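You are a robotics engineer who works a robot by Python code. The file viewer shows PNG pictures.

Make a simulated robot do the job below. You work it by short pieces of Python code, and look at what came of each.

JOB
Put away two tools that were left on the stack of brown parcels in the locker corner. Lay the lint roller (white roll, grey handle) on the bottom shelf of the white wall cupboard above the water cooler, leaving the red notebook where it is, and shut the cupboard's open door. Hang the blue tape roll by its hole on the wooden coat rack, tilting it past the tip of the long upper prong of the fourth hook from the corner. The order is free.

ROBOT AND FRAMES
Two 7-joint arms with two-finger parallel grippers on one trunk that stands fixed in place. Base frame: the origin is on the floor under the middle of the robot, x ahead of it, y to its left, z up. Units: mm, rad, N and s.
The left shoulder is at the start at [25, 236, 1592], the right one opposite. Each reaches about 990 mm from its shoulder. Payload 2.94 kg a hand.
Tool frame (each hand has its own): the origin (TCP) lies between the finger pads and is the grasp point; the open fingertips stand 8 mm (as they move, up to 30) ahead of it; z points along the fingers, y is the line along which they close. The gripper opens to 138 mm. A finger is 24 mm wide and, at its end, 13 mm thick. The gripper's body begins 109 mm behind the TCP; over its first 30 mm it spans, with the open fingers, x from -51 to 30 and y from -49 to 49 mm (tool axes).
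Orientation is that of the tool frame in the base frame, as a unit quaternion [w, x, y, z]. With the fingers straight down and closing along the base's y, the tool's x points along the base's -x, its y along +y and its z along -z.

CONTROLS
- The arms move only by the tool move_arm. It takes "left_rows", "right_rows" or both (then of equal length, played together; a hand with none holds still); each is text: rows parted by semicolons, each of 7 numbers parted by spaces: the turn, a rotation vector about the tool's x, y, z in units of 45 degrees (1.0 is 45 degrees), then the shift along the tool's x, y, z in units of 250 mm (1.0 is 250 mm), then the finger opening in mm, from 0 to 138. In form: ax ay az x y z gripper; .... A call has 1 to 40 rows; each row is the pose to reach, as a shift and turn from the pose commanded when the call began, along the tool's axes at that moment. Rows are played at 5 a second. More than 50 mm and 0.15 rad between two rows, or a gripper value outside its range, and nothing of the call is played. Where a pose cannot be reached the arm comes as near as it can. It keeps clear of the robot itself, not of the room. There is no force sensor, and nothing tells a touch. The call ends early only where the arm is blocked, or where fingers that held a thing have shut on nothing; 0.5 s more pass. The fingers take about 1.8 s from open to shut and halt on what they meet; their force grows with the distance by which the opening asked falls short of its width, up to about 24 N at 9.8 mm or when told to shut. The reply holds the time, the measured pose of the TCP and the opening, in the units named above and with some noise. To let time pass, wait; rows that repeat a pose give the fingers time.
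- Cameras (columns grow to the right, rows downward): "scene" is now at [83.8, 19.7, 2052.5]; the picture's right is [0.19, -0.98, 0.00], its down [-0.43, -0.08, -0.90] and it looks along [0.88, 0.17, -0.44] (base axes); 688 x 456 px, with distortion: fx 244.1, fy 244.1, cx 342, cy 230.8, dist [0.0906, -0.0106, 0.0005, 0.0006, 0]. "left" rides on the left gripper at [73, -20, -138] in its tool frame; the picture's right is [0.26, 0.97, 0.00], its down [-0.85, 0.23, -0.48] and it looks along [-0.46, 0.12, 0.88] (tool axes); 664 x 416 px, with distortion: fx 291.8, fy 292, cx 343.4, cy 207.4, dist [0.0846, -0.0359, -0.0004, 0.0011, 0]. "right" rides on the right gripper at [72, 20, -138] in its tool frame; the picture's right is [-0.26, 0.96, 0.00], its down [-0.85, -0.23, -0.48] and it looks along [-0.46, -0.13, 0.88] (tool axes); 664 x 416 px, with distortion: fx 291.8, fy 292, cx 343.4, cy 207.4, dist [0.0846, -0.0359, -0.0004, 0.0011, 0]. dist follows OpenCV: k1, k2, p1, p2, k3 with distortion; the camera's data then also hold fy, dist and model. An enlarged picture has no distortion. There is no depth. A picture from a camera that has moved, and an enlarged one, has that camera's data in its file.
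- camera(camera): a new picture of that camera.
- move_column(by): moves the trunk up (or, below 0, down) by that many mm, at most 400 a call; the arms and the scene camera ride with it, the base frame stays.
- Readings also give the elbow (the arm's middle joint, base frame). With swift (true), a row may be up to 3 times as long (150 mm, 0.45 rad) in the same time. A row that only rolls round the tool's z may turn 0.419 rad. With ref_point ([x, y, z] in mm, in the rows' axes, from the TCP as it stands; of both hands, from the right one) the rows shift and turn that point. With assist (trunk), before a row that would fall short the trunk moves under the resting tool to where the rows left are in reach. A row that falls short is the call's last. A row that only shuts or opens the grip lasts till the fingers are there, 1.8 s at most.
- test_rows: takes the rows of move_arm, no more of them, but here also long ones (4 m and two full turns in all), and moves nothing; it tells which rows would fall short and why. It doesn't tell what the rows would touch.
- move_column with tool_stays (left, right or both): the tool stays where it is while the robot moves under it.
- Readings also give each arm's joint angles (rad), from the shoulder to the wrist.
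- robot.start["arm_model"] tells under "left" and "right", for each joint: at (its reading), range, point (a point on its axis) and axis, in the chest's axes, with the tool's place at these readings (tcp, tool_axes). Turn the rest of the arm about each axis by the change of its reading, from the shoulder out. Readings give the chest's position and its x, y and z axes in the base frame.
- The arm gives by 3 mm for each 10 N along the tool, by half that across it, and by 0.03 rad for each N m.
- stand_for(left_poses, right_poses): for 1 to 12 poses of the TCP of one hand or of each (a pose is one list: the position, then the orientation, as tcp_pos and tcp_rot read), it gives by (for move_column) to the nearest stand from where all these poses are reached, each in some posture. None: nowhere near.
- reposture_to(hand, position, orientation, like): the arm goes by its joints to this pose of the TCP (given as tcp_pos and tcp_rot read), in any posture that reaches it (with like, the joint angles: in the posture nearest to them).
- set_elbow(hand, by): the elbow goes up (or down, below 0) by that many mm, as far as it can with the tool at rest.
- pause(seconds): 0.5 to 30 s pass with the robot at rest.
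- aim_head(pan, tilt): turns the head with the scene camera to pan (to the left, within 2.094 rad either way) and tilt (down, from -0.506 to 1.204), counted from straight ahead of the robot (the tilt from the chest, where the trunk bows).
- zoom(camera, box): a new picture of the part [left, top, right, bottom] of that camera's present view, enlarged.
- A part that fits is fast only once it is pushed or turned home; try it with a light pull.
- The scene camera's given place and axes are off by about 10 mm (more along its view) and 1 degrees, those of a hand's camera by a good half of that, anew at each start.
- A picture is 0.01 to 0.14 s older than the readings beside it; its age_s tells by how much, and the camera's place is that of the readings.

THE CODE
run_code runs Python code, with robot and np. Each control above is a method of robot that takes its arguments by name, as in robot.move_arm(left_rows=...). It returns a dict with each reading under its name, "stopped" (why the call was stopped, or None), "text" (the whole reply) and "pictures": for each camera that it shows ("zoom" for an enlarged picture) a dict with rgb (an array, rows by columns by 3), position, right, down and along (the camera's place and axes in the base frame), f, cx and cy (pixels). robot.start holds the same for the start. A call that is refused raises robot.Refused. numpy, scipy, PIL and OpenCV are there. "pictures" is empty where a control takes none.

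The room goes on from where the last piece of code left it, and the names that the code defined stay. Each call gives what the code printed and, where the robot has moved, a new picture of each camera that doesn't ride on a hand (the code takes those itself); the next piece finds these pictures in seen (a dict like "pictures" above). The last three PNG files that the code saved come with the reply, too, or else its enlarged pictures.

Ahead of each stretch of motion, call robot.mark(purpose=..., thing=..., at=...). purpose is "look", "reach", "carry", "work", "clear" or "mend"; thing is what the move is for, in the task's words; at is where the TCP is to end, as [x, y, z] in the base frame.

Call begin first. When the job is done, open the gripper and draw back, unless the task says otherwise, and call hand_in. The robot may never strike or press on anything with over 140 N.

Request:
begin()

```text
The code runs in /workdir/runs/start0.
time: 0.0
left_tcp_pos: [330.5, 387.6, 1860.8]
left_tcp_rot: [0.001, 0.001, 1.0, 0.002]
left_width: 138.0
left_joint angles: [2.892, 0.286, 1.937, 1.319, 0.374, 2.011, 2.028]
left_elbow: [129.1, 154.1, 1943.7]
right_tcp_pos: [350.5, -26.3, 1838.3]
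right_tcp_rot: [0.001, -0.001, 1.0, 0.001]
right_width: 137.9
right_joint angles: [2.632, 0.806, -1.45, 1.302, 2.627, -2.011, 1.304]
right_elbow: [195.3, -297.8, 1923.6]
trunk travel left (down, up): [-722.0, 12.0]
chest position: [-0.2, 0.5, 1550.6]
chest axes: [[1.0, -0.0002, 0.0002], [0.0002, 1.0, -0.0001], [-0.0002, 0.0001, 1.0]]
head pan, tilt: [0.187, 0.45]
at 0 s; pictures: scene
```

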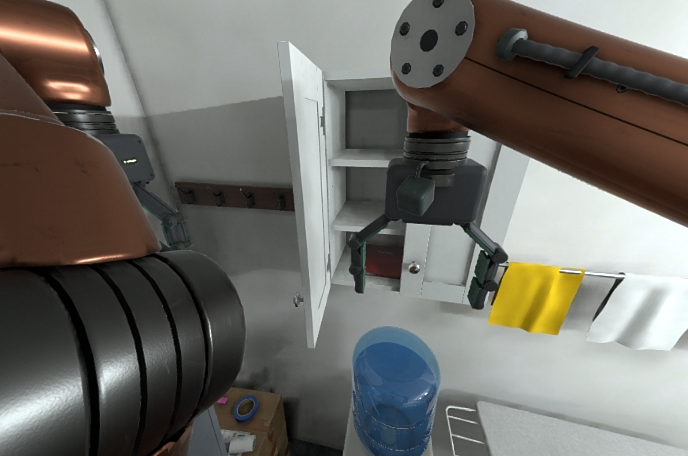

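```python
import numpy as np, cv2
from PIL import Image
print(robot.start.keys())
print(robot.start['arm_model'])
for k,v in robot.start['pictures']['scene'].items():
    if k!='rgb': print(k,v)
L=robot.camera(camera='left'); R=robot.camera(camera='right')
print(L['text'])
Image.fromarray(L['pictures']['left']['rgb']).save('l.png')
Image.fromarray(R['pictures']['right']['rgb']).save('r.png')
Image.fromarray(robot.start['pictures']['scene']['rgb']).resize((1376,912),Image.LANCZOS).save('s.png')
```

```text
dict_keys(['stopped', 'text', 'time', 'left_tcp_pos', 'left_tcp_rot', 'left_width', 'left_joint angles', 'left_elbow', 'right_tcp_pos', 'right_tcp_rot', 'right_width', 'right_joint angles', 'right_elbow', 'trunk travel left (down, up)', 'chest position', 'chest axes', 'head pan, tilt', 'pictures', 'arm_model'])
{'left': {'at': [2.89236, 0.28693, 1.93697, 1.3186, 0.37263, 2.00992, 2.02772], 'range': [[-1.15192, 2.96706], [-0.40143, 2.56563], [-2.56563, 2.56563], [0.03491, 2.51327], [-2.86234, 2.86234], [-2.00713, 2.00713], [-3.00197, 3.00197]], 'point': [[19.7, 174.8, 0.2], [25.1, 236.0, 41.3], [52.8, 202.4, 144.8], [128.5, 153.1, 392.8], [177.6, 226.3, 466.7], [330.4, 388.0, 566.9], [330.4, 388.1, 511.9]], 'axis': [[0.0001, -0.9553, -0.2956], [-0.9691, -0.0729, 0.2355], [-0.2465, 0.299, -0.9219], [-0.9037, 0.2727, 0.3301], [-0.4005, -0.811, -0.4266], [-0.8968, 0.4424, 0.0008], [0.0, -0.0018, 1.0]], 'slides': [False, False, False, False, False, False, False], 'tcp': [330.4, 388.4, 309.9], 'tool_axes': [[-1.0, 0.0014, 0.0], [0.0014, 1.0, 0.0018], [0.0, 0.0018, -1.0]]}, 'right': {'at': [2.63126, 0.80704, -1.45054, 1.30167, 2.62742, -2.0101, 1.30376], 'range': [[-1.15192, 2.96706], [-0.40143, 2.56563], [-2.56563, 2.56563], [0.03491, 2.51327], [-2.86234, 2.86234], [-2.00713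, 2.00713], [-3.00197, 3.00197]], 'point': [[19.7, -175.1, 0.1], [30.4, -236.9, 39.2], [78.3, -263.7, 137.2], [194.3, -295.5, 372.2], [232.8, -214.4, 444.3], [352.2, -26.7, 544.4], [352.2, -26.7, 489.4]], 'axis': [[-0.0001, -0.9554, 0.2954], [0.8727, -0.1443, -0.4665], [0.4268, -0.2385, 0.8723], [-0.8948, 0.028, 0.4455], [0.2394, 0.8724, 0.4261], [0.9644, -0.2644, -0.0006], [-0.0004, 0.0011, -1.0]], 'slides': [False, False, False, False, False, False, False], 'tcp': [352.1, -26.4, 287.4], 'tool_axes': [[-1.0, 0.0006, 0.0004], [0.0006, 1.0, 0.0011], [-0.0004, 0.0011, -1.0]]}}
position [  83.8   19.7 2052.5]
right [ 1.856e-01 -9.826e-01  1.000e-04]
down [-0.4275 -0.0808 -0.9004]
along [ 0.8847  0.1671 -0.4351]
f 244.1
cx 342.0
cy 230.8
fy 244.1
dist [ 0.0906 -0.0106  0.0005  0.0006  0.    ]
model radial
age_s 0.107
taken
at 0 s; pictures: l.png, r.png, s.png
```

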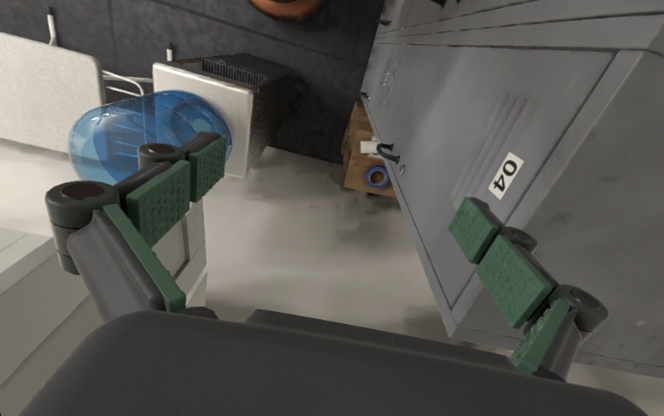

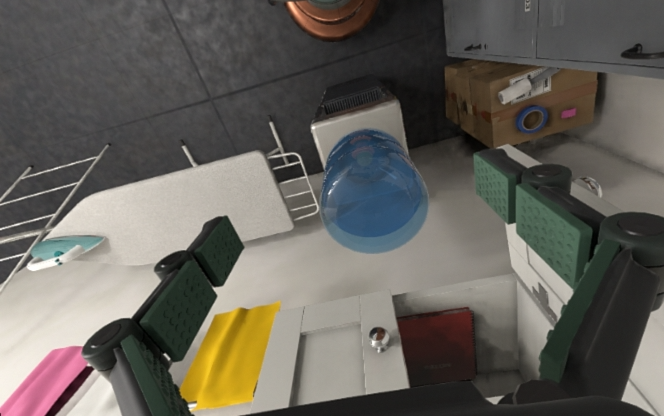

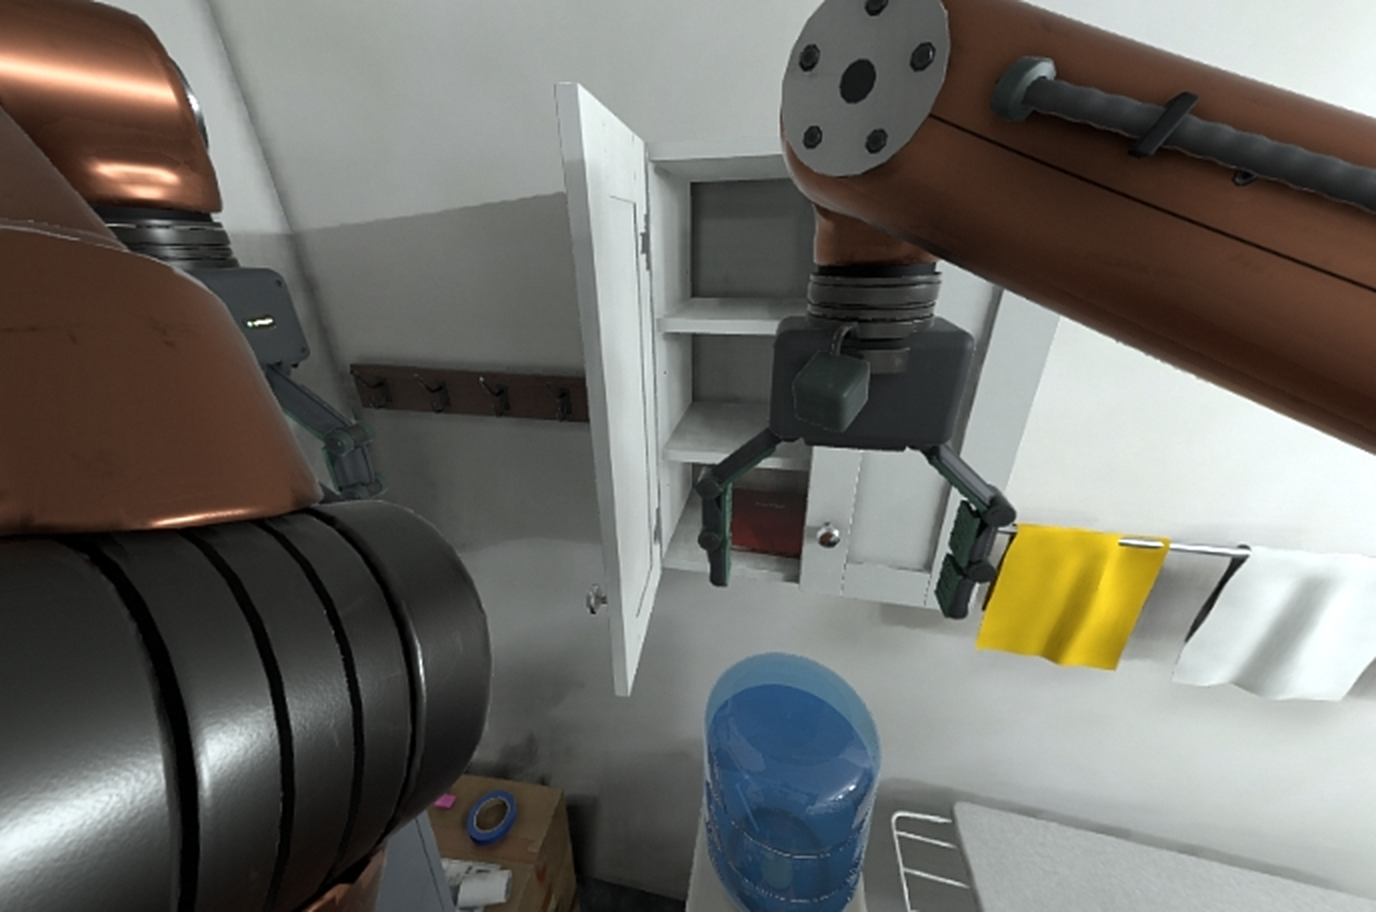

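```python
from scipy.spatial.transform import Rotation as Rot
from scipy.optimize import least_squares
import pickle
def ray(p,u,v):
    f=p['f']; fy=p.get('fy',f)
    d=p.get('dist',None)
    if d is not None and np.any(np.array(d)!=0):
        K=np.array([[f,0,p['cx']],[0,fy,p['cy']],[0,0,1.]])
        x,y=cv2.undistortPointsIter(np.array([[[u,v]]],float),K,np.array(d,float),None,None,(3,100,1e-9))[0,0]
    else:
        x=(u-p['cx'])/f; y=(v-p['cy'])/fy
    r=x*np.array(p['right'])+y*np.array(p['down'])+np.array(p['along'])
    return np.array(p['position'],float), r/np.linalg.norm(r)
def proj(p,X):
    X=np.atleast_2d(np.array(X,float))-np.array(p['position'])
    c=np.stack([X@np.array(p['right']),X@np.array(p['down']),X@np.array(p['along'])],1)
    f=p['f']; fy=p.get('fy',f)
    d=p.get('dist',None)
    if d is None: d=np.zeros(5)
    K=np.array([[f,0,p['cx']],[0,fy,p['cy']],[0,0,1.]])
    return cv2.projectPoints(c,np.zeros(3),np.zeros(3),K,np.array(d,float))[0][:,0]
def tri(*obs):
    A=np.zeros((3,3));b=np.zeros(3);rs=[]
    for p,u,v in obs:
        o,r=ray(p,u,v);M=np.eye(3)-np.outer(r,r);A+=M;b+=M@o;rs.append((o,M))
    X=np.linalg.solve(A,b)
    return X.round(1),[round(float(np.linalg.norm(M@(X-o))),1) for o,M in rs]
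def onplane(p,u,v,n,d):
    o,r=ray(p,u,v);n=np.array(n,float);t=(d-o@n)/(r@n);return (o+t*r).round(1)
def atz(p,u,v,z): return onplane(p,u,v,[0,0,1],z)
def save(p,name,scale=1,gamma=1):
    a=p['rgb']
    if gamma!=1: a=(255*(a/255.)**gamma).astype(np.uint8)
    im=Image.fromarray(a)
    if scale!=1: im=im.resize((int(im.width*scale),int(im.height*scale)),Image.LANCZOS)
    im.save(name)
def zoom(cam,box,name=None,gamma=1):
    p=robot.zoom(camera=cam,box=list(box))['pictures']['zoom']
    if name: save(p,name,1,gamma)
    return p
S0=robot.start['pictures']['scene'];L0=L['pictures']['left'];R0=R['pictures']['right']
zs1=zoom('scene',[190,370,310,456],'a.png',0.7)
zr1=zoom('right',[470,50,610,150],'b.png',0.7)
zl1=zoom('left',[325,120,435,205],'c.png',0.7)
for p in (zs1,zr1,zl1): print({k:v for k,v in p.items() if k!='rgb'},p['rgb'].shape)
```

```text
{'position': array([  83.8,   19.7, 2052.5]), 'right': array([ 1.856e-01, -9.826e-01,  1.000e-04]), 'down': array([-0.4275, -0.0808, -0.9004]), 'along': array([ 0.8847,  0.1671, -0.4351]), 'f': 1387.7, 'cx': 840.0, 'cy': -750.8, 'age_s': 0.107} (452, 688, 3)
{'position': array([ 279.5,   -6.8, 1977.8]), 'right': array([ 0.2627,  0.9649, -0.0012]), 'down': array([ 0.8493, -0.2306,  0.4747]), 'along': array([ 0.4578, -0.1258, -0.8802]), 'f': 1240.9, 'cx': -469.7, 'cy': 647.7, 'age_s': 0.125} (415, 664, 3)
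{'position': array([ 259.5,  369.8, 1998. ]), 'right': array([-0.2606,  0.9655,  0.0014]), 'down': array([0.8495, 0.2285, 0.4756]), 'along': array([ 0.4589,  0.1251, -0.8796]), 'f': 1437.6, 'cx': 153.5, 'cy': 426.7, 'age_s': 0.107} (415, 664, 3)
at 0 s; pictures: a.png, b.png, c.png
```

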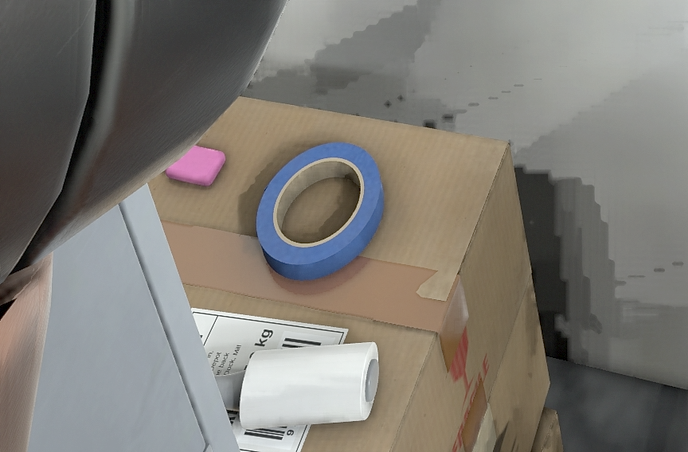

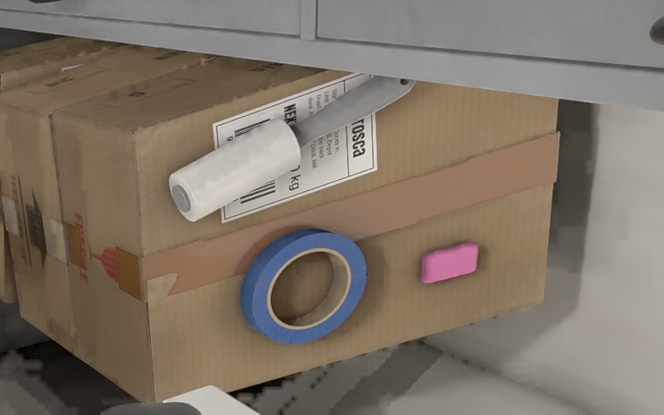

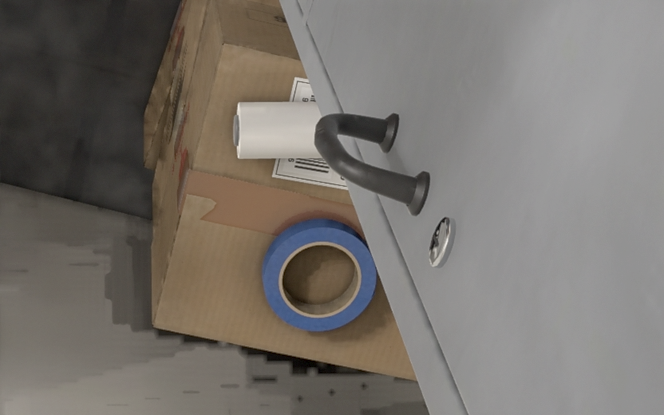

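```python
print('tape top ctr',tri((zs1,319,202),(zr1,309,289),(zl1,320,279)))
print('box corner far right',tri((zs1,510,141),(zr1,154,402),(zl1,154,327)))
print('box corner near right',tri((zr1,133,130),(zl1,223,42)))
print('roller end',tri((zs1,372,381),(zr1,180,197),(zl1,237,130)))
print('label corner',tri((zs1,349,329),(zr1,223,223),(zl1,272,178)))
print('tape notch',tri((zs1,417,293),(zr1,176,273),(zl1,215,201)))
print('eraser',tri((zs1,197,162),(zr1,451,263)))
zs2=zoom('scene',[165,160,305,240],'a.png',0.6)
zs3=zoom('scene',[270,180,450,360],'b.png',0.8)
zr2=zoom('right',[340,240,600,416],'c.png',0.7)
```

```text
tape top ctr (array([744.9, 658. , 707.3]), [24.0, 15.2, 13.6])
box corner far right (array([846.4, 519.5, 672.2]), [25.8, 15.3, 11.1])
box corner near right (array([547.4, 512.6, 700.2]), [5.6, 5.6])
roller end (array([624.1, 539.8, 703. ]), [21.2, 12.9, 11.7])
label corner (array([665.6, 587.8, 682.7]), [22.7, 14.4, 11.8])
tape notch (array([703.4, 542.4, 680.8]), [22.3, 14.4, 12.3])
eraser (array([683.1, 681. , 885.1]), [14.7, 14.7])
at 0 s; pictures: a.png, b.png, c.png
```

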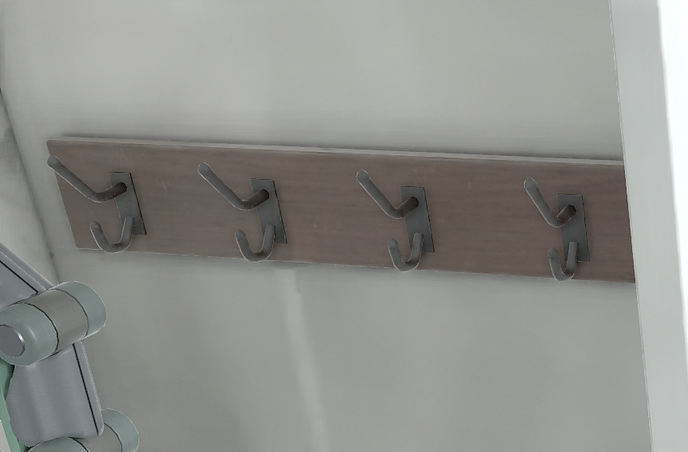

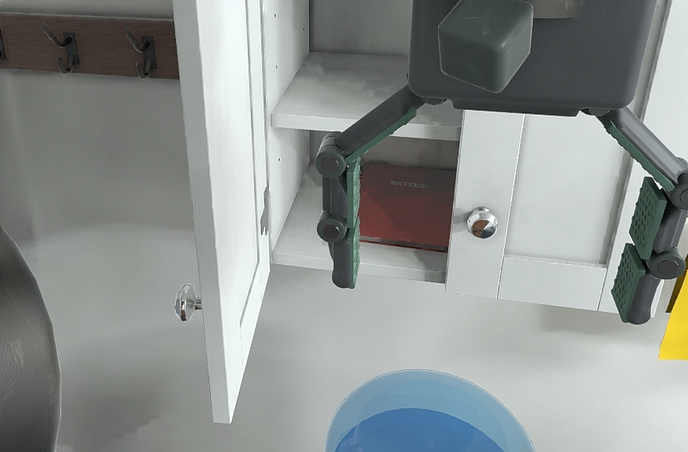

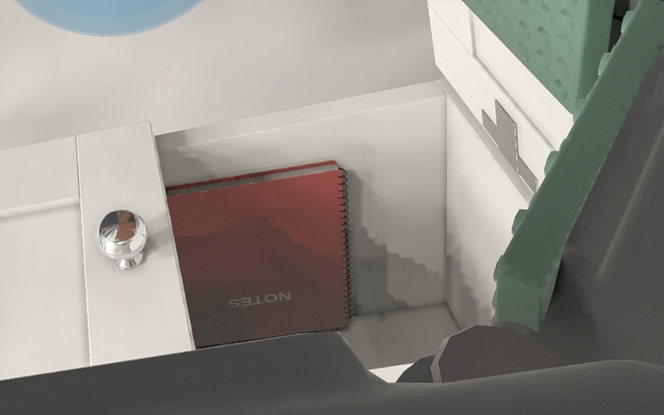

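```python
zs4=zoom('scene',[320,230,440,310],'a.png',0.8)
zr3=zoom('right',[470,120,620,300],'b.png',0.8)
zl2=zoom('left',[0,120,260,330],'c.png',0.8)
```

```text
at 0 s; pictures: a.png, b.png, c.png
```

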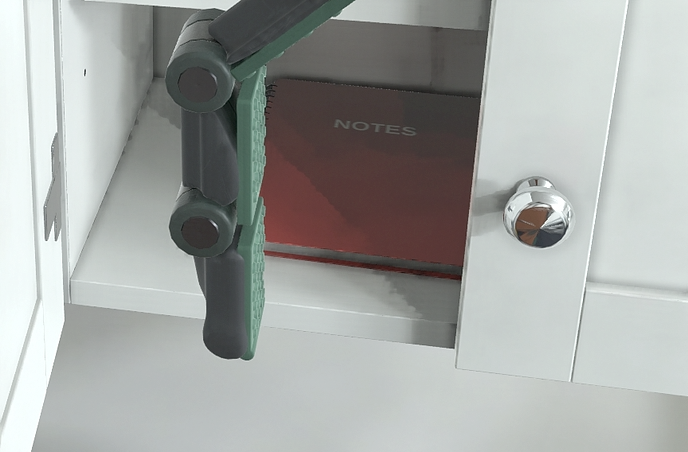

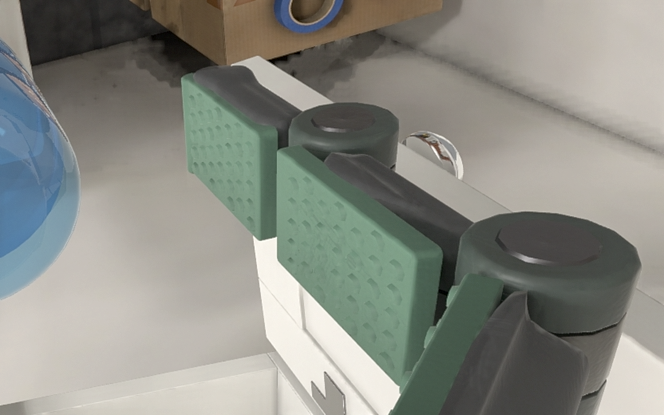

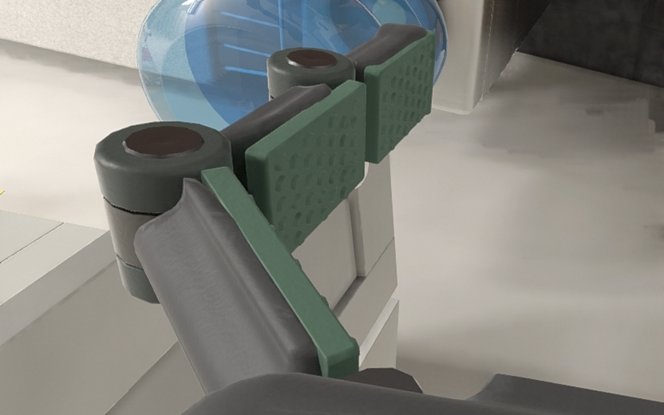

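```python
zs5=zoom('scene',[330,320,530,456],'a.png',0.8)
zr4=zoom('right',[220,70,460,260],'b.png',0.8)
zl3=zoom('left',[40,20,300,200],'c.png',0.8)
```

```text
at 0 s; pictures: a.png, b.png, c.png
```

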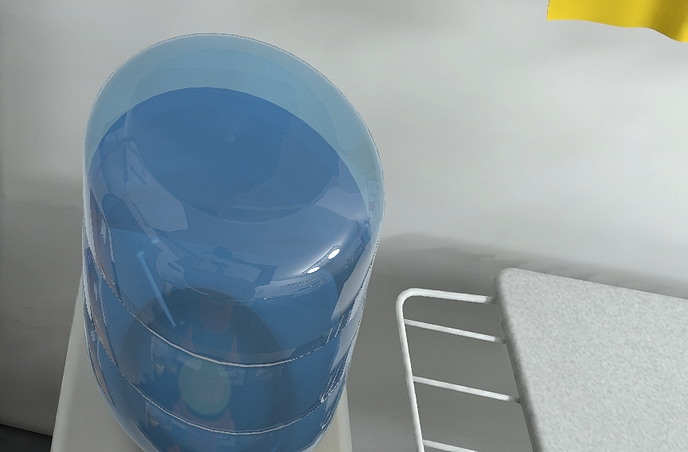

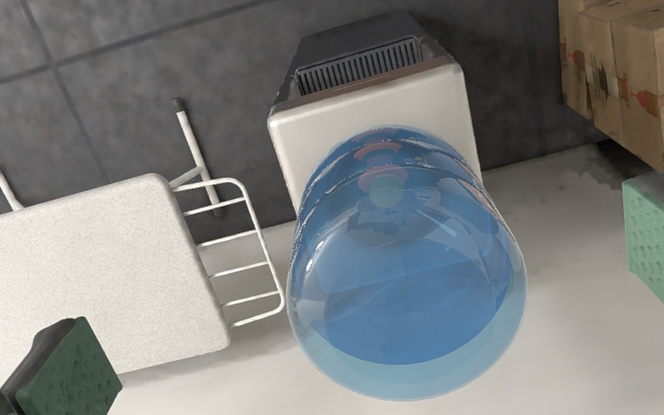

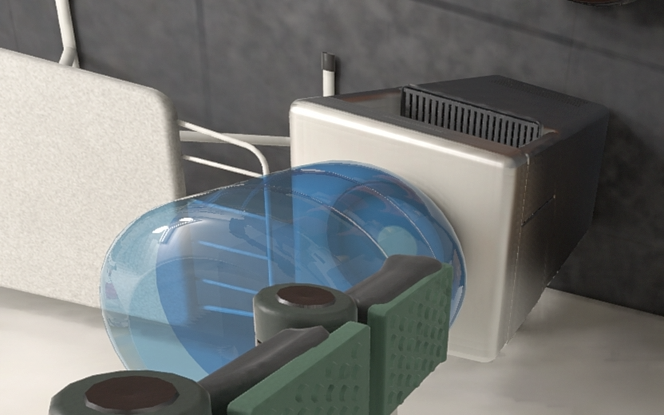

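```python
OBS={}  # name -> list of (cam, pic, u, v)
def ob(name,*o): OBS.setdefault(name,[]).extend(o)
s,r,l='scene','right','left'
ob('boxFR',(s,zs1,510,141),(r,zr1,154,402),(l,zl1,154,327))
ob('boxNR',(r,zr1,133,130),(l,zl1,223,42))
ob('label',(s,zs1,349,329),(r,zr1,223,223),(l,zl1,272,178))
ob('label2',(r,zr1,213,123),(l,zl1,295,77))
ob('notch',(s,zs1,417,293),(r,zr1,176,273),(l,zl1,215,201))
ob('rollend',(s,zs1,372,381),(r,zr1,180,197),(l,zl1,237,130))
ob('tapec',(s,zs1,319,202),(r,zr1,309,289),(l,zl1,320,279))
ob('doorBL',(s,zs4,456,368),(r,zr2,150,121))
ob('stileB',(s,zs4,571,381),(r,zr2,76,136))
ob('shelfLFT',(s,zs4,71,280),(r,zr2,445,95))
ob('shelfLFB',(s,zs4,72,304),(r,zr2,440,81))
ob('shelfLB',(s,zs4,154,77),(r,zr2,445,302))
ob('knobR',(s,zs4,540,226),(r,zr2,120,226))
ob('N',(s,zs4,335,124),(r,zr2,291,296))
ob('S',(s,zs4,416,132),(r,zr2,229,304))
ob('w1',(s,zs5,493,300),(r,zr4,233,325))
ob('w2',(s,zs5,405,322),(r,zr4,276,292))
ob('w3',(s,zs5,413,379),(r,zr4,268,263))
ob('coolFR',(r,zr4,270,118),(l,zl3,292,103))
ob('coolFL',(r,zr4,460,65),(l,zl3,523,157))
ob('foot',(r,zr4,177,99),(l,zl3,329,54))
ob('towel',(s,zs5,548,19),(r,R0,280.5,302))
ob('odoorB',(s,zs3,229,423),(r,zr3,256,57))
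CAL={c:np.zeros(6) for c in (s,r,l)}
def corr(cam,p,cal=None):
    c=(cal or CAL)[cam]
    M=np.stack([p['right'],p['down'],p['along']],1)
    U,_,Vt=np.linalg.svd(M);M=U@Vt
    M2=M@Rot.from_rotvec(c[:3]).as_matrix()
    q=dict(p);q['position']=np.array(p['position'])+M@c[3:];q['right'],q['down'],q['along']=M2.T
    return q
def BA(extra=None,skip=(),verbose=True):
    names=[n for n in OBS if n not in skip and len(OBS[n])>1]
    X0=[tri(*[(corr(c,p),u,v) for c,p,u,v in OBS[n]])[0] for n in names]
    pre=[]
    for i,n in enumerate(names):
        for c,p,u,v in OBS[n]:
            M=np.stack([p['right'],p['down'],p['along']],1);U,_,Vt=np.linalg.svd(M);M=U@Vt
            o,rr=ray(p,u,v);pre.append((i,(s,r,l).index(c),M,o,M.T@rr,np.hypot(1.5/p['f'],0.0012)))
    def res(x):
        cal=x[:18].reshape(3,6);X=x[18:].reshape(-1,3);out=[]
        Rs=[Rot.from_rotvec(c[:3]).as_matrix() for c in cal]
        for i,k,M,o,d,sg in pre:
            v=Rs[k].T@(M.T@(X[i]-o)-cal[k,3:]);nv=np.linalg.norm(v);v/=nv
            out.extend((v-d)/np.hypot(sg,0.6/nv))
        for k,(a,b) in enumerate([(0.012,8),(0.007,4),(0.007,4)]):
            out.extend(cal[k,:3]/a);out.extend(cal[k,3:]/b)
        if extra: out.extend(extra(dict(zip(names,X))))
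        return np.array(out)
    x0=np.concatenate([np.concatenate([CAL[c] for c in (s,r,l)]),np.ravel(X0)])
    so=least_squares(res,x0,x_scale='jac')
    for k,c in enumerate((s,r,l)): CAL[c]=so.x[6*k:6*k+6]
    P=dict(zip(names,so.x[18:].reshape(-1,3)))
    rr=so.fun[:3*len(pre)].reshape(-1,3)
    cov=np.linalg.pinv(so.jac.T@so.jac);sd=np.sqrt(np.diag(cov))
    if verbose:
        for k,c in enumerate((s,r,l)): print(c,np.degrees(CAL[c][:3]).round(2),CAL[c][3:].round(1),'sd',np.degrees(sd[6*k:6*k+3]).round(2),sd[6*k+3:6*k+6].round(1))
        for i,n in enumerate(names): print(n,P[n].round(1),'sd',sd[18+3*i:21+3*i].round(1),[round(float(np.linalg.norm(rr[j])),1) for j,q in enumerate(pre) if q[0]==i])
    return P
def ex(P):
    return [(P['doorBL'][2]-P['stileB'][2])/1,(P['shelfLFT'][2]-P['shelfLB'][2])/1,(P['coolFR'][2]-P['coolFL'][2])/4,(P['foot'][2]-15)/10,
      (P['boxFR'][2]-P['label'][2])/3,(P['notch'][2]-P['label'][2])/2,(P['label2'][2]-P['label'][2])/2,(P['boxNR'][2]-P['label'][2])/3]
P=BA(ex,skip=('odoorB',))
print(tri(*[(corr(c,p),u,v) for c,p,u,v in OBS['odoorB']]))
```

```text
scene [ 0.07 -1.1   0.33] [ 1.  -6.9 -9.6] sd [0.34 0.34 0.32] [5.  5.1 5.7]
right [ 0.   -0.24 -0.05] [ 0.3 -2.4 -0.5] sd [0.29 0.29 0.27] [3.5 3.6 3.6]
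left [-0.24  0.1   0.07] [-1.3  1.9  3.4] sd [0.29 0.28 0.28] [3.9 3.7 3.8]
boxFR [846.4 530.7 671.3] sd [12.7  8.8 23. ] [1.2, 2.2, 1.4]
boxNR [555.9 519.  671.7] sd [ 8.8  8.4 22.9] [0.1, 0.1]
label [667.9 601.6 671.7] sd [10.2  9.3 22.8] [0.3, 0.3, 0.3]
label2 [569.6 593.2 671.8] sd [ 9.   9.2 22.9] [0.3, 0.2]
notch [705.4 555.2 671.7] sd [10.7  8.9 22.9] [0.1, 0.4, 0.3]
rollend [625.4 552.1 694.3] sd [ 9.9  9.  23.7] [0.2, 0.2, 0.1]
tapec [747.5 672.7 697.4] sd [12.3 11.1 25.8] [0.2, 0.7, 0.5]
doorBL [ 672.4  -27.8 1574.2] sd [19.3  4.7 18.7] [0.2, 0.2]
stileB [ 672.9  -85.6 1574.2] sd [19.3  6.  18.7] [0.2, 0.2]
shelfLFT [ 696.5  184.6 1582.4] sd [17.   7.5 15.7] [0.8, 0.8]
shelfLFB [ 686.8  182.6 1575.3] sd [17.5  7.7 16.6] [0.5, 0.5]
shelfLB [ 941.2  183.3 1582.4] sd [26.   8.  15.7] [0.3, 0.3]
knobR [ 628.4  -53.9 1696.6] sd [27.5  5.6 21.1] [0.0, 0.0]
N [ 893.    51.7 1585.4] sd [45.5  5.8 28.3] [0.4, 0.4]
S [ 888.8   -1.7 1587. ] sd [54.8  5.1 34. ] [0.1, 0.1]
w1 [ 873.5 -405.3  832.6] sd [35.6 23.4 61.7] [0.7, 0.7]
w2 [ 820.7 -289.7  836.9] sd [29.9 16.4 55.6] [0.7, 0.7]
w3 [ 763.1 -291.3  820.1] sd [26.  15.9 53.8] [0.1, 0.1]
coolFR [ 471.8 -180.   950.7] sd [ 7.   8.2 16.2] [1.0, 1.1]
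coolFL [466.1 126.3 949. ] sd [ 6.7  6.  16.1] [1.9, 1.9]
foot [ 521.4 -583.7   15.8] sd [11. 12. 10.] [0.3, 0.3]
towel [ 872.3 -366.4 1332.4] sd [49.1 26.7 47.9] [0.2, 0.4]
(array([ 438.6,  162.8, 1597.6]), [3.2, 3.2])
at 0 s; pictures: none, as the robot has not moved
```

```python
def vline(obs):
    # vertical line (x,y) from image points
    A=[];b=[]
    for c,p,u,v in obs:
        o,d=ray(corr(c,p),u,v);n=np.array([-d[1],d[0]]);n/=np.linalg.norm(n);A.append(n);b.append(n@o[:2])
    x=np.linalg.lstsq(np.array(A),np.array(b),rcond=None)[0]
    return x.round(1),(np.array(A)@x-b).round(1)
print('locker edge',vline([(s,zs1,148,187),(s,zs1,240,451),(r,zr1,0,27),(r,zr1,663,110),(l,zl1,279,0),(l,zl1,429,414),(l,L0,453,340)]))
e=vline([(s,zs1,148,187),(s,zs1,240,451),(r,zr1,0,27),(r,zr1,663,110),(l,zl1,279,0),(l,zl1,429,414),(l,L0,453,340)])[0]
print('locker top',onplane(corr(l,L0),453,340,[1,0,0],e[0]))
print('locker floor',atz(corr(r,R0),446,56,0),atz(corr(l,L0),362,95,0),atz(corr(r,R0),443,0,0))
print('wall/floor',atz(corr(r,zr4),300,220,0),atz(corr(r,zr4),560,152,0),atz(corr(l,zl1),0,184,0),atz(corr(l,zl1),150,220,0),atz(corr(s,zs1),687,390,0))
for X in (930,):
  for n,(u,v) in dict(h1=(117,188),h2=(260,196),h3=(411,204),h4=(568,212),TL=(47,141),BL=(78,248),TR=(624,166),BR=(635,282)).items(): print(n,onplane(corr(s,zs2),u,v,[1,0,0],X))
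print('corner',onplane(corr(s,S0),110,10,[1,0,0],950),onplane(corr(s,S0),160,165,[1,0,0],950))
print('door bottom',atz(corr(s,zs3),229,423,1574),atz(corr(s,zs3),213,421,1574),atz(corr(r,zr3),256,57,1574),atz(corr(s,zs3),270,270,1574))
for n,(u,v) in dict(FL=(543,302),Lm=(558,130),er=(451,263),hend=(411,81),hs=(298,133)).items(): print(n,atz(corr(r,zr1),u,v,672 if n in('FL','Lm') else 695))
zl4=zoom('left',[340,0,664,416],'a.png',0.8)
zr5=zoom('right',[420,0,664,170],'b.png',0.7)
zs6=zoom('scene',[200,20,480,360],'c.png',0.9)
```

```text
locker edge (array([487.3, 542. ]), array([ 4.2,  0.1, -4. ,  2.1, -0.3,  0.2, -2.5]))
locker top [ 487.3  545.2 1795.4]
locker floor [485.8 550.8   0. ] [495.2 561.7   0. ] [215.2 557.7   0. ]
wall/floor [ 987.6 -344.8    0. ] [983.7 496.6  -0. ] [984.6 341.    0. ] [981.5 565.    0. ] [971.9 426.2   0. ]
h1 [ 930.   830.4 1768.4]
h2 [ 930.   698.8 1768.1]
h3 [ 930.   566.3 1768.1]
h4 [ 930.   435.3 1768.4]
TL [ 930.   884.3 1805.3]
BL [ 930.   885.8 1713.4]
TR [ 930.   386.1 1806.4]
BR [ 930.   386.9 1714.7]
corner [ 950.   914.8 2322.6] [ 950.   944.4 1865.6]
door bottom [ 454.4  167.  1574. ] [ 453.7  182.1 1574. ] [ 450.5  176.7 1574. ] [ 674.9  183.3 1574. ]
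FL [836.  920.1 672. ]
Lm [663.9 916.2 672. ]
er [760.9 811.  695. ]
hend [575.4 762.5 695. ]
hs [594.7 661.4 695. ]
at 0 s; pictures: a.png, b.png, c.png
```

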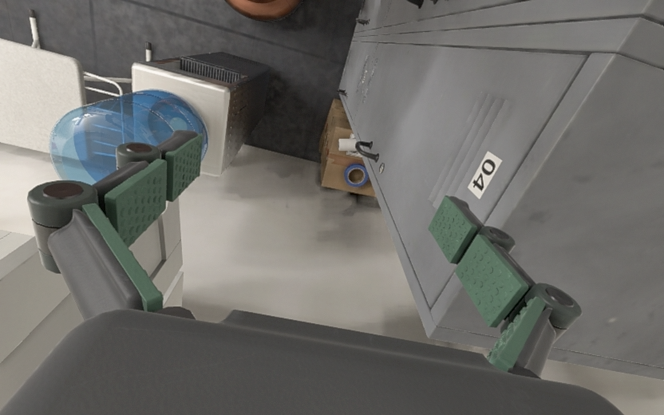

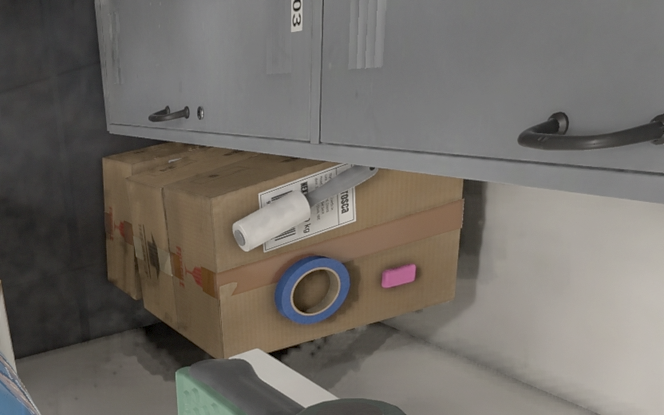

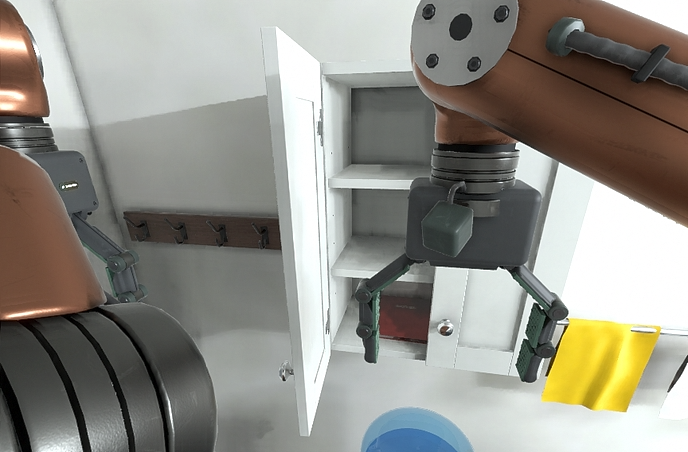

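```python
q=corr(r,zr2);zs=1583
for n,(u,v,h) in dict(nbFL=(337,161,1),nbFR=(166,187,1),sp0=(347,171,8),sp1=(353,318,8),topFL=(340,169,12),topFR=(168,196,12),BL=(348,327,12),BR=(196,347,12),LF=(445,95,0),LB=(445,302,0),F2=(157,150,0),B2=(355,316,0)).items(): print(n,atz(q,u,v,zs+h))
q=corr(s,zs4)
for n,(u,v,h) in dict(F1=(266,254,1),F2=(461,279,1),BL=(272,79,12),BR=(479,98,12),LF=(71,280,0),LB=(154,77,0),F=(456,324,0)).items(): print('s',n,atz(q,u,v,zs+h))
q=corr(s,zs3)
for n,(u,v) in dict(sh2top=(272,113),sh2bot=(272,127),sh2topR=(460,127)).items(): print(n,onplane(q,u,v,[0,1,0],184) if 'R' not in n else '',onplane(q,u,v,[1,0,0],700))
q=corr(l,zl1)
for n,(u,v,z) in dict(t1=(262,279,697),t2=(377,280,697),t3=(320,331,697),i1=(279,279,697),i2=(361,280,697),r1=(240,102,697),r2=(240,159,697),r3=(312,103,697),r4=(312,158,697)).items(): print(n,atz(q,u,v,z))
zr6=zoom('right',[490,55,570,110],'a.png',0.7)
zr7=zoom('right',[385,270,535,395],'b.png',0.7)
zs7=zoom('scene',[258,180,302,220],'c.png',0.6)
print(robot.stand_for(left_poses=[[610,605,700,0,0,1,0]]))
```

```text
nbFL [ 740.2  103.  1584. ]
nbFR [ 734.4  -28.6 1584. ]
sp0 [ 744.7  107.6 1591. ]
sp1 [ 930.4  101.  1591. ]
topFL [ 736.3  101.5 1595. ]
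topFR [ 731.7  -28.3 1595. ]
BL [ 935.6   94.9 1595. ]
BR [ 930.8  -39.  1595. ]
LF [ 694.3  183.2 1583. ]
LB [ 941.3  182.8 1583. ]
F2 [ 694.3  -28.  1583. ]
B2 [ 941.4  105.2 1583. ]
s F1 [ 740.4   80.  1584. ]
s F2 [ 736.8  -29.8 1584. ]
s BL [ 929.4   97.8 1595. ]
s BR [ 927.5  -42.3 1595. ]
s LF [ 697.3  185.1 1583. ]
s LB [ 939.3  183.2 1583. ]
s F [ 697.6  -26.9 1583. ]
sh2top [ 714.6  184.  1768.1] [ 700.   180.2 1774.8]
sh2bot [ 712.3  184.  1751.3] [ 700.   180.8 1757.3]
sh2topR  [ 700.   -25.8 1774.3]
t1 [761.  617.9 697. ]
t2 [732.9 726.7 697. ]
t3 [799.4 690.1 697. ]
i1 [756.7 634.  697. ]
i2 [737.  711.6 697. ]
r1 [598.8 546.8 697. ]
r2 [650.6 562.3 697. ]
r3 [582.6 610.8 697. ]
r4 [632.2 627.1 697. ]
{'stopped': None, 'text': 'by: -600.0', 'by': -600.0, 'pictures': {}}
at 0 s; pictures: scene, a.png, b.png, c.png
```

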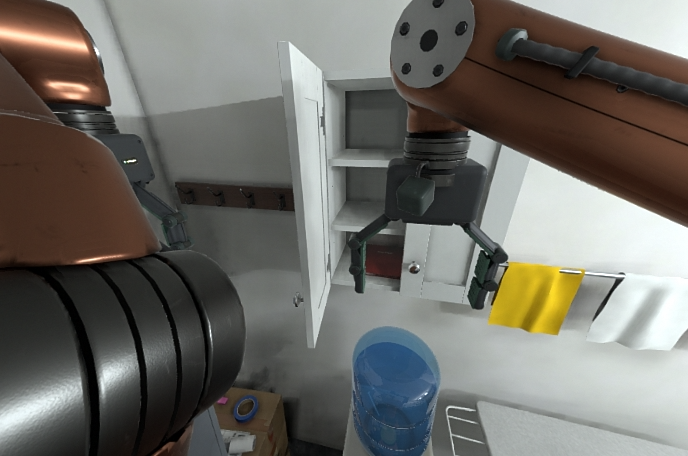

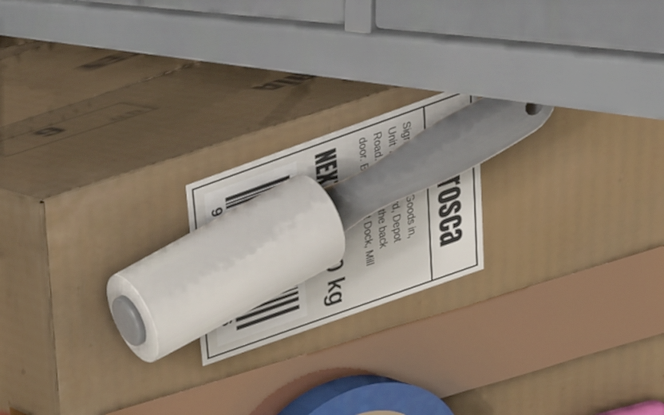

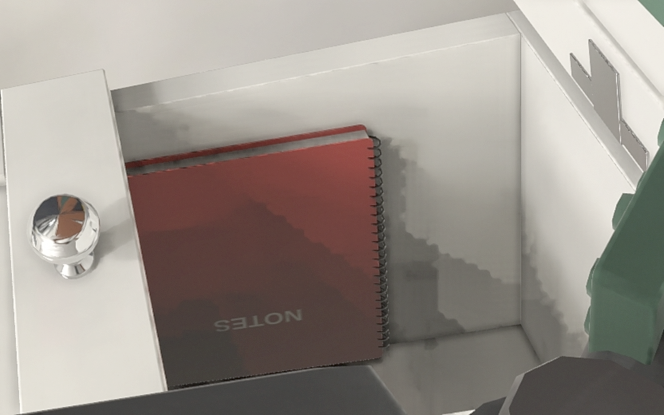

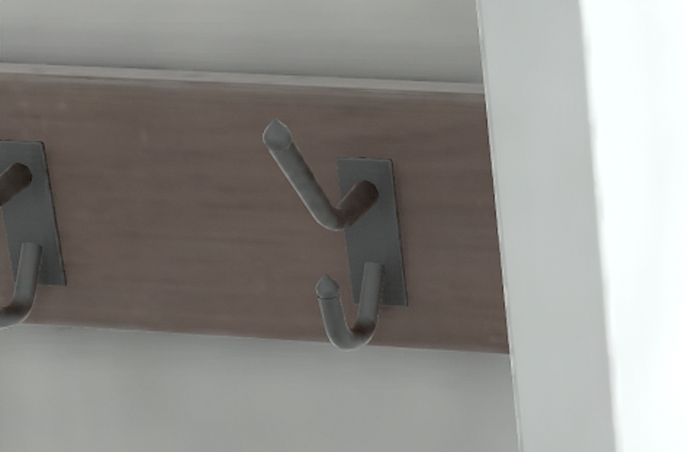

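```python
AM=robot.start['arm_model']
def rodr(a,t):
    K=np.array([[0,-a[2],a[1]],[a[2],0,-a[0]],[-a[1],a[0],0]]);return np.eye(3)+np.sin(t)*K+(1-np.cos(t))*K@K
MOD={h:dict(at=np.array(AM[h]['at']),rg=np.array(AM[h]['range']),p=np.array(AM[h]['point']),a=np.array([np.array(a)/np.linalg.norm(a) for a in AM[h]['axis']]),tcp=np.array(AM[h]['tcp']),R=Rot.from_matrix(np.array(AM[h]['tool_axes']).T).as_matrix()) for h in ('left','right')}
def fk(h,q,ch=(np.array([0,0,1550.6]),np.eye(3))):
    m=MOD[h];Rc=ch[1].copy();t=np.array(ch[0],float);pts=[];ax=[]
    for i in range(7):
        pts.append(Rc@m['p'][i]+t);ax.append(Rc@m['a'][i])
        Ri=rodr(m['a'][i],q[i]-m['at'][i]);t=t+Rc@(m['p'][i]-Ri@m['p'][i]);Rc=Rc@Ri
    return Rc@m['tcp']+t,Rc@m['R'],np.array(pts),np.array(ax)
for h in ('left','right'):
    p,Rm,pts,ax=fk(h,np.zeros(7),(np.zeros(3),np.eye(3)));print(h,p.round(0),Rm.round(2),pts.round(0),ax.round(2),sep='\n')
def quat(Rm):
    x,y,z,w=Rot.from_matrix(Rm).as_quat();return [float(w),float(x),float(y),float(z)]
def qR(q): return Rot.from_quat([q[1],q[2],q[3],q[0]]).as_matrix()
def frame(z,x):
    z=np.array(z,float);z/=np.linalg.norm(z);x=np.array(x,float);x=x-(x@z)*z;x/=np.linalg.norm(x);return np.stack([x,np.cross(z,x),z],1)
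def ypr(yaw,pitch,roll=0):
    y,p=np.radians([yaw,pitch]);z=[np.cos(y)*np.cos(p),np.sin(y)*np.cos(p),-np.sin(p)];x=[np.cos(y)*np.sin(p),np.sin(y)*np.sin(p),np.cos(p)]
    return frame(z,x)@rodr([0,0,1],np.radians(roll))
for pos,Rm in [([610,605,700],ypr(105,45)),([610,605,700],ypr(105,60)),([610,605,700],ypr(105,60,180)),([747,673,690],ypr(50,45)),([747,673,690],ypr(50,60)),([747,673,690],ypr(50,90)),([940,450,1730],ypr(10,0)),([940,450,1730],ypr(10,-30)),([1000,236,1200],ypr(0,0)),([1050,236,1000],ypr(0,0)),([1150,236,900],ypr(0,0)),([950,236,900],ypr(0,0))]:
    print(pos,robot.stand_for(left_poses=[pos+quat(Rm)])['text'])
q=corr(s,zs7);b=onplane(q,366,193,[1,0,0],958);print(b)
for n,(u,v) in dict(bend=(336,220),tip=(276,134),ltip=(327,286),lbot=(350,340),lroot=(374,264)).items(): print(n,onplane(q,u,v,[0,1,0],b[1]))
for n,(u,v) in dict(a=(337,158),b=(391,160),c=(406,305)).items(): print(n,onplane(q,u,v,[1,0,0],958))
```

```text
left
[  20.  314. -977.]
[[-1. -0.  0.]
 [-0.  1. -0.]
 [-0. -0. -1.]]
[[  20.  175.    0.]
 [  20.  249.    0.]
 [  20.  249. -112.]
 [  51.  249. -374.]
 [  20.  249. -485.]
 [  20.  314. -720.]
 [  20.  314. -775.]]
[[ 0.   -0.96 -0.3 ]
 [ 1.    0.    0.  ]
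 [-0.   -0.    1.  ]
 [ 0.   -1.   -0.  ]
 [-0.    0.    1.  ]
 [ 0.   -1.    0.  ]
 [-0.    0.    1.  ]]
right
[  20. -314. -977.]
[[-1.  0.  0.]
 [ 0.  1.  0.]
 [-0.  0. -1.]]
[[  20. -175.    0.]
 [  20. -249.    0.]
 [  20. -249. -112.]
 [  51. -249. -374.]
 [  20. -249. -485.]
 [  20. -314. -720.]
 [  20. -314. -775.]]
[[-0.   -0.96  0.3 ]
 [-1.    0.   -0.  ]
 [ 0.    0.   -1.  ]
 [-0.   -1.   -0.  ]
 [ 0.    0.   -1.  ]
 [-0.   -1.   -0.  ]
 [ 0.    0.   -1.  ]]
[610, 605, 700] by: -600.0
[610, 605, 700] by: -600.0
[610, 605, 700] by: -600.0
[747, 673, 690] by: -600.0
[747, 673, 690] by: -700.0
[747, 673, 690] by: None
[940, 450, 1730] by: 0.0
[940, 450, 1730] by: None
[1000, 236, 1200] by: -600.0
[1050, 236, 1000] by: -700.0
[1150, 236, 900] by: -700.0
[950, 236, 900] by: -600.0
[ 958.   446.9 1760.1]
bend [ 932.3  446.9 1758.5]
tip [ 897.7  446.9 1799.6]
ltip [ 919.3  446.9 1738.9]
lbot [ 931.2  446.9 1714.5]
lroot [ 957.3  446.9 1733.8]
a [ 958.   456.3 1772.5]
b [ 958.   435.9 1772.8]
c [ 958.   436.8 1718.5]
at 0 s; pictures: scene
```

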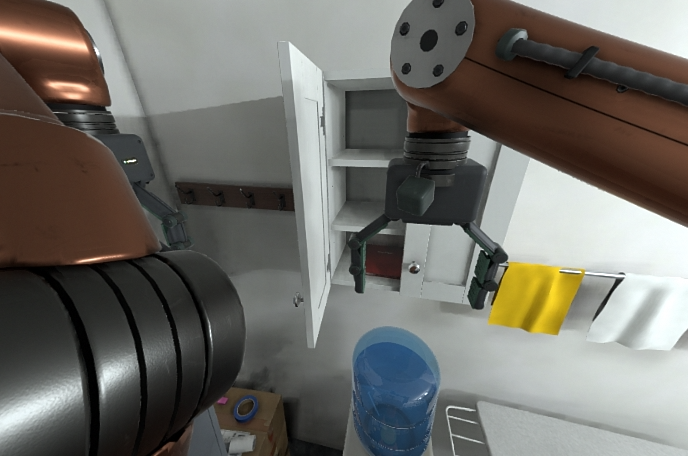

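```python
import time
t0=time.time()
def sf(pos,Rm): return robot.stand_for(left_poses=[list(map(float,pos))+quat(Rm)])['by']
for x in (0,300,550):
    print(x,[(z,sf([x,400,z],ypr(0,90))) for z in range(900 if x>400 else 700,-1 if x<400 else 100,-70)],time.time()-t0)
    if time.time()-t0>60: break
```

```text
0 [(700, -100.0), (630, -200.0), (560, -300.0), (490, -300.0), (420, -400.0), (350, -500.0), (280, -500.0), (210, -600.0), (140, -700.0), (70, -700.0), (0, -700.0)] 2.6388189792633057
300 [(700, -200.0), (630, -300.0), (560, -300.0), (490, -400.0), (420, -400.0), (350, -500.0), (280, -600.0), (210, -600.0), (140, -700.0), (70, -700.0), (0, -700.0)] 5.01944899559021
550 [(900, -200.0), (830, -300.0), (760, -400.0), (690, -400.0), (620, -500.0), (550, -500.0), (480, -500.0), (410, -600.0), (340, -600.0), (270, -700.0), (200, -700.0), (130, -700.0)] 7.640199899673462
at 0 s; pictures: scene
```

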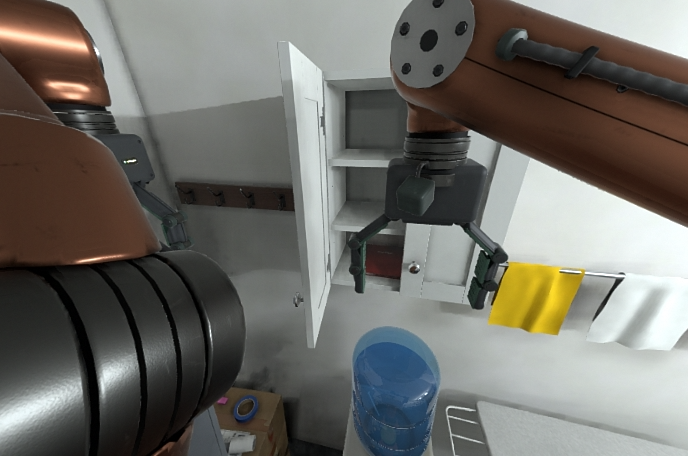

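```python
BD={}
for by in (0,-300,-400,-500,-600,-700):
    pts=[]
    for ang in (20,50,80):
        c=np.array([50,280,1560+by]);d=np.array([np.cos(np.radians(ang)),0,-np.sin(np.radians(ang))]);lo,hi=800,1312
        for _ in range(7):
            m=(lo+hi)/2;b=sf(c+m*d,ypr(0,ang))
            if b is not None and b>=by: lo=m
            else: hi=m
        pts.append((lo+hi)/2)
    BD[by]=np.array(pts)
    A=np.array([[np.cos(np.radians(a)),-np.sin(np.radians(a))] for a in (20,50,80)])
    print(by,pts,np.linalg.lstsq(A,BD[by]-BD[0],rcond=None)[0].round(0))
```

```text
0 [814.0, 810.0, 814.0] [0. 0.]
-300 [834.0, 822.0, 818.0] [21.  0.]
-400 [854.0, 838.0, 822.0] [42. -1.]
-500 [886.0, 858.0, 830.0] [75. -2.]
-600 [930.0, 890.0, 802.0] [142.  30.]
-700 [1086.0, 1026.0, 946.0] [253. -83.]
at 0 s; pictures: scene
```

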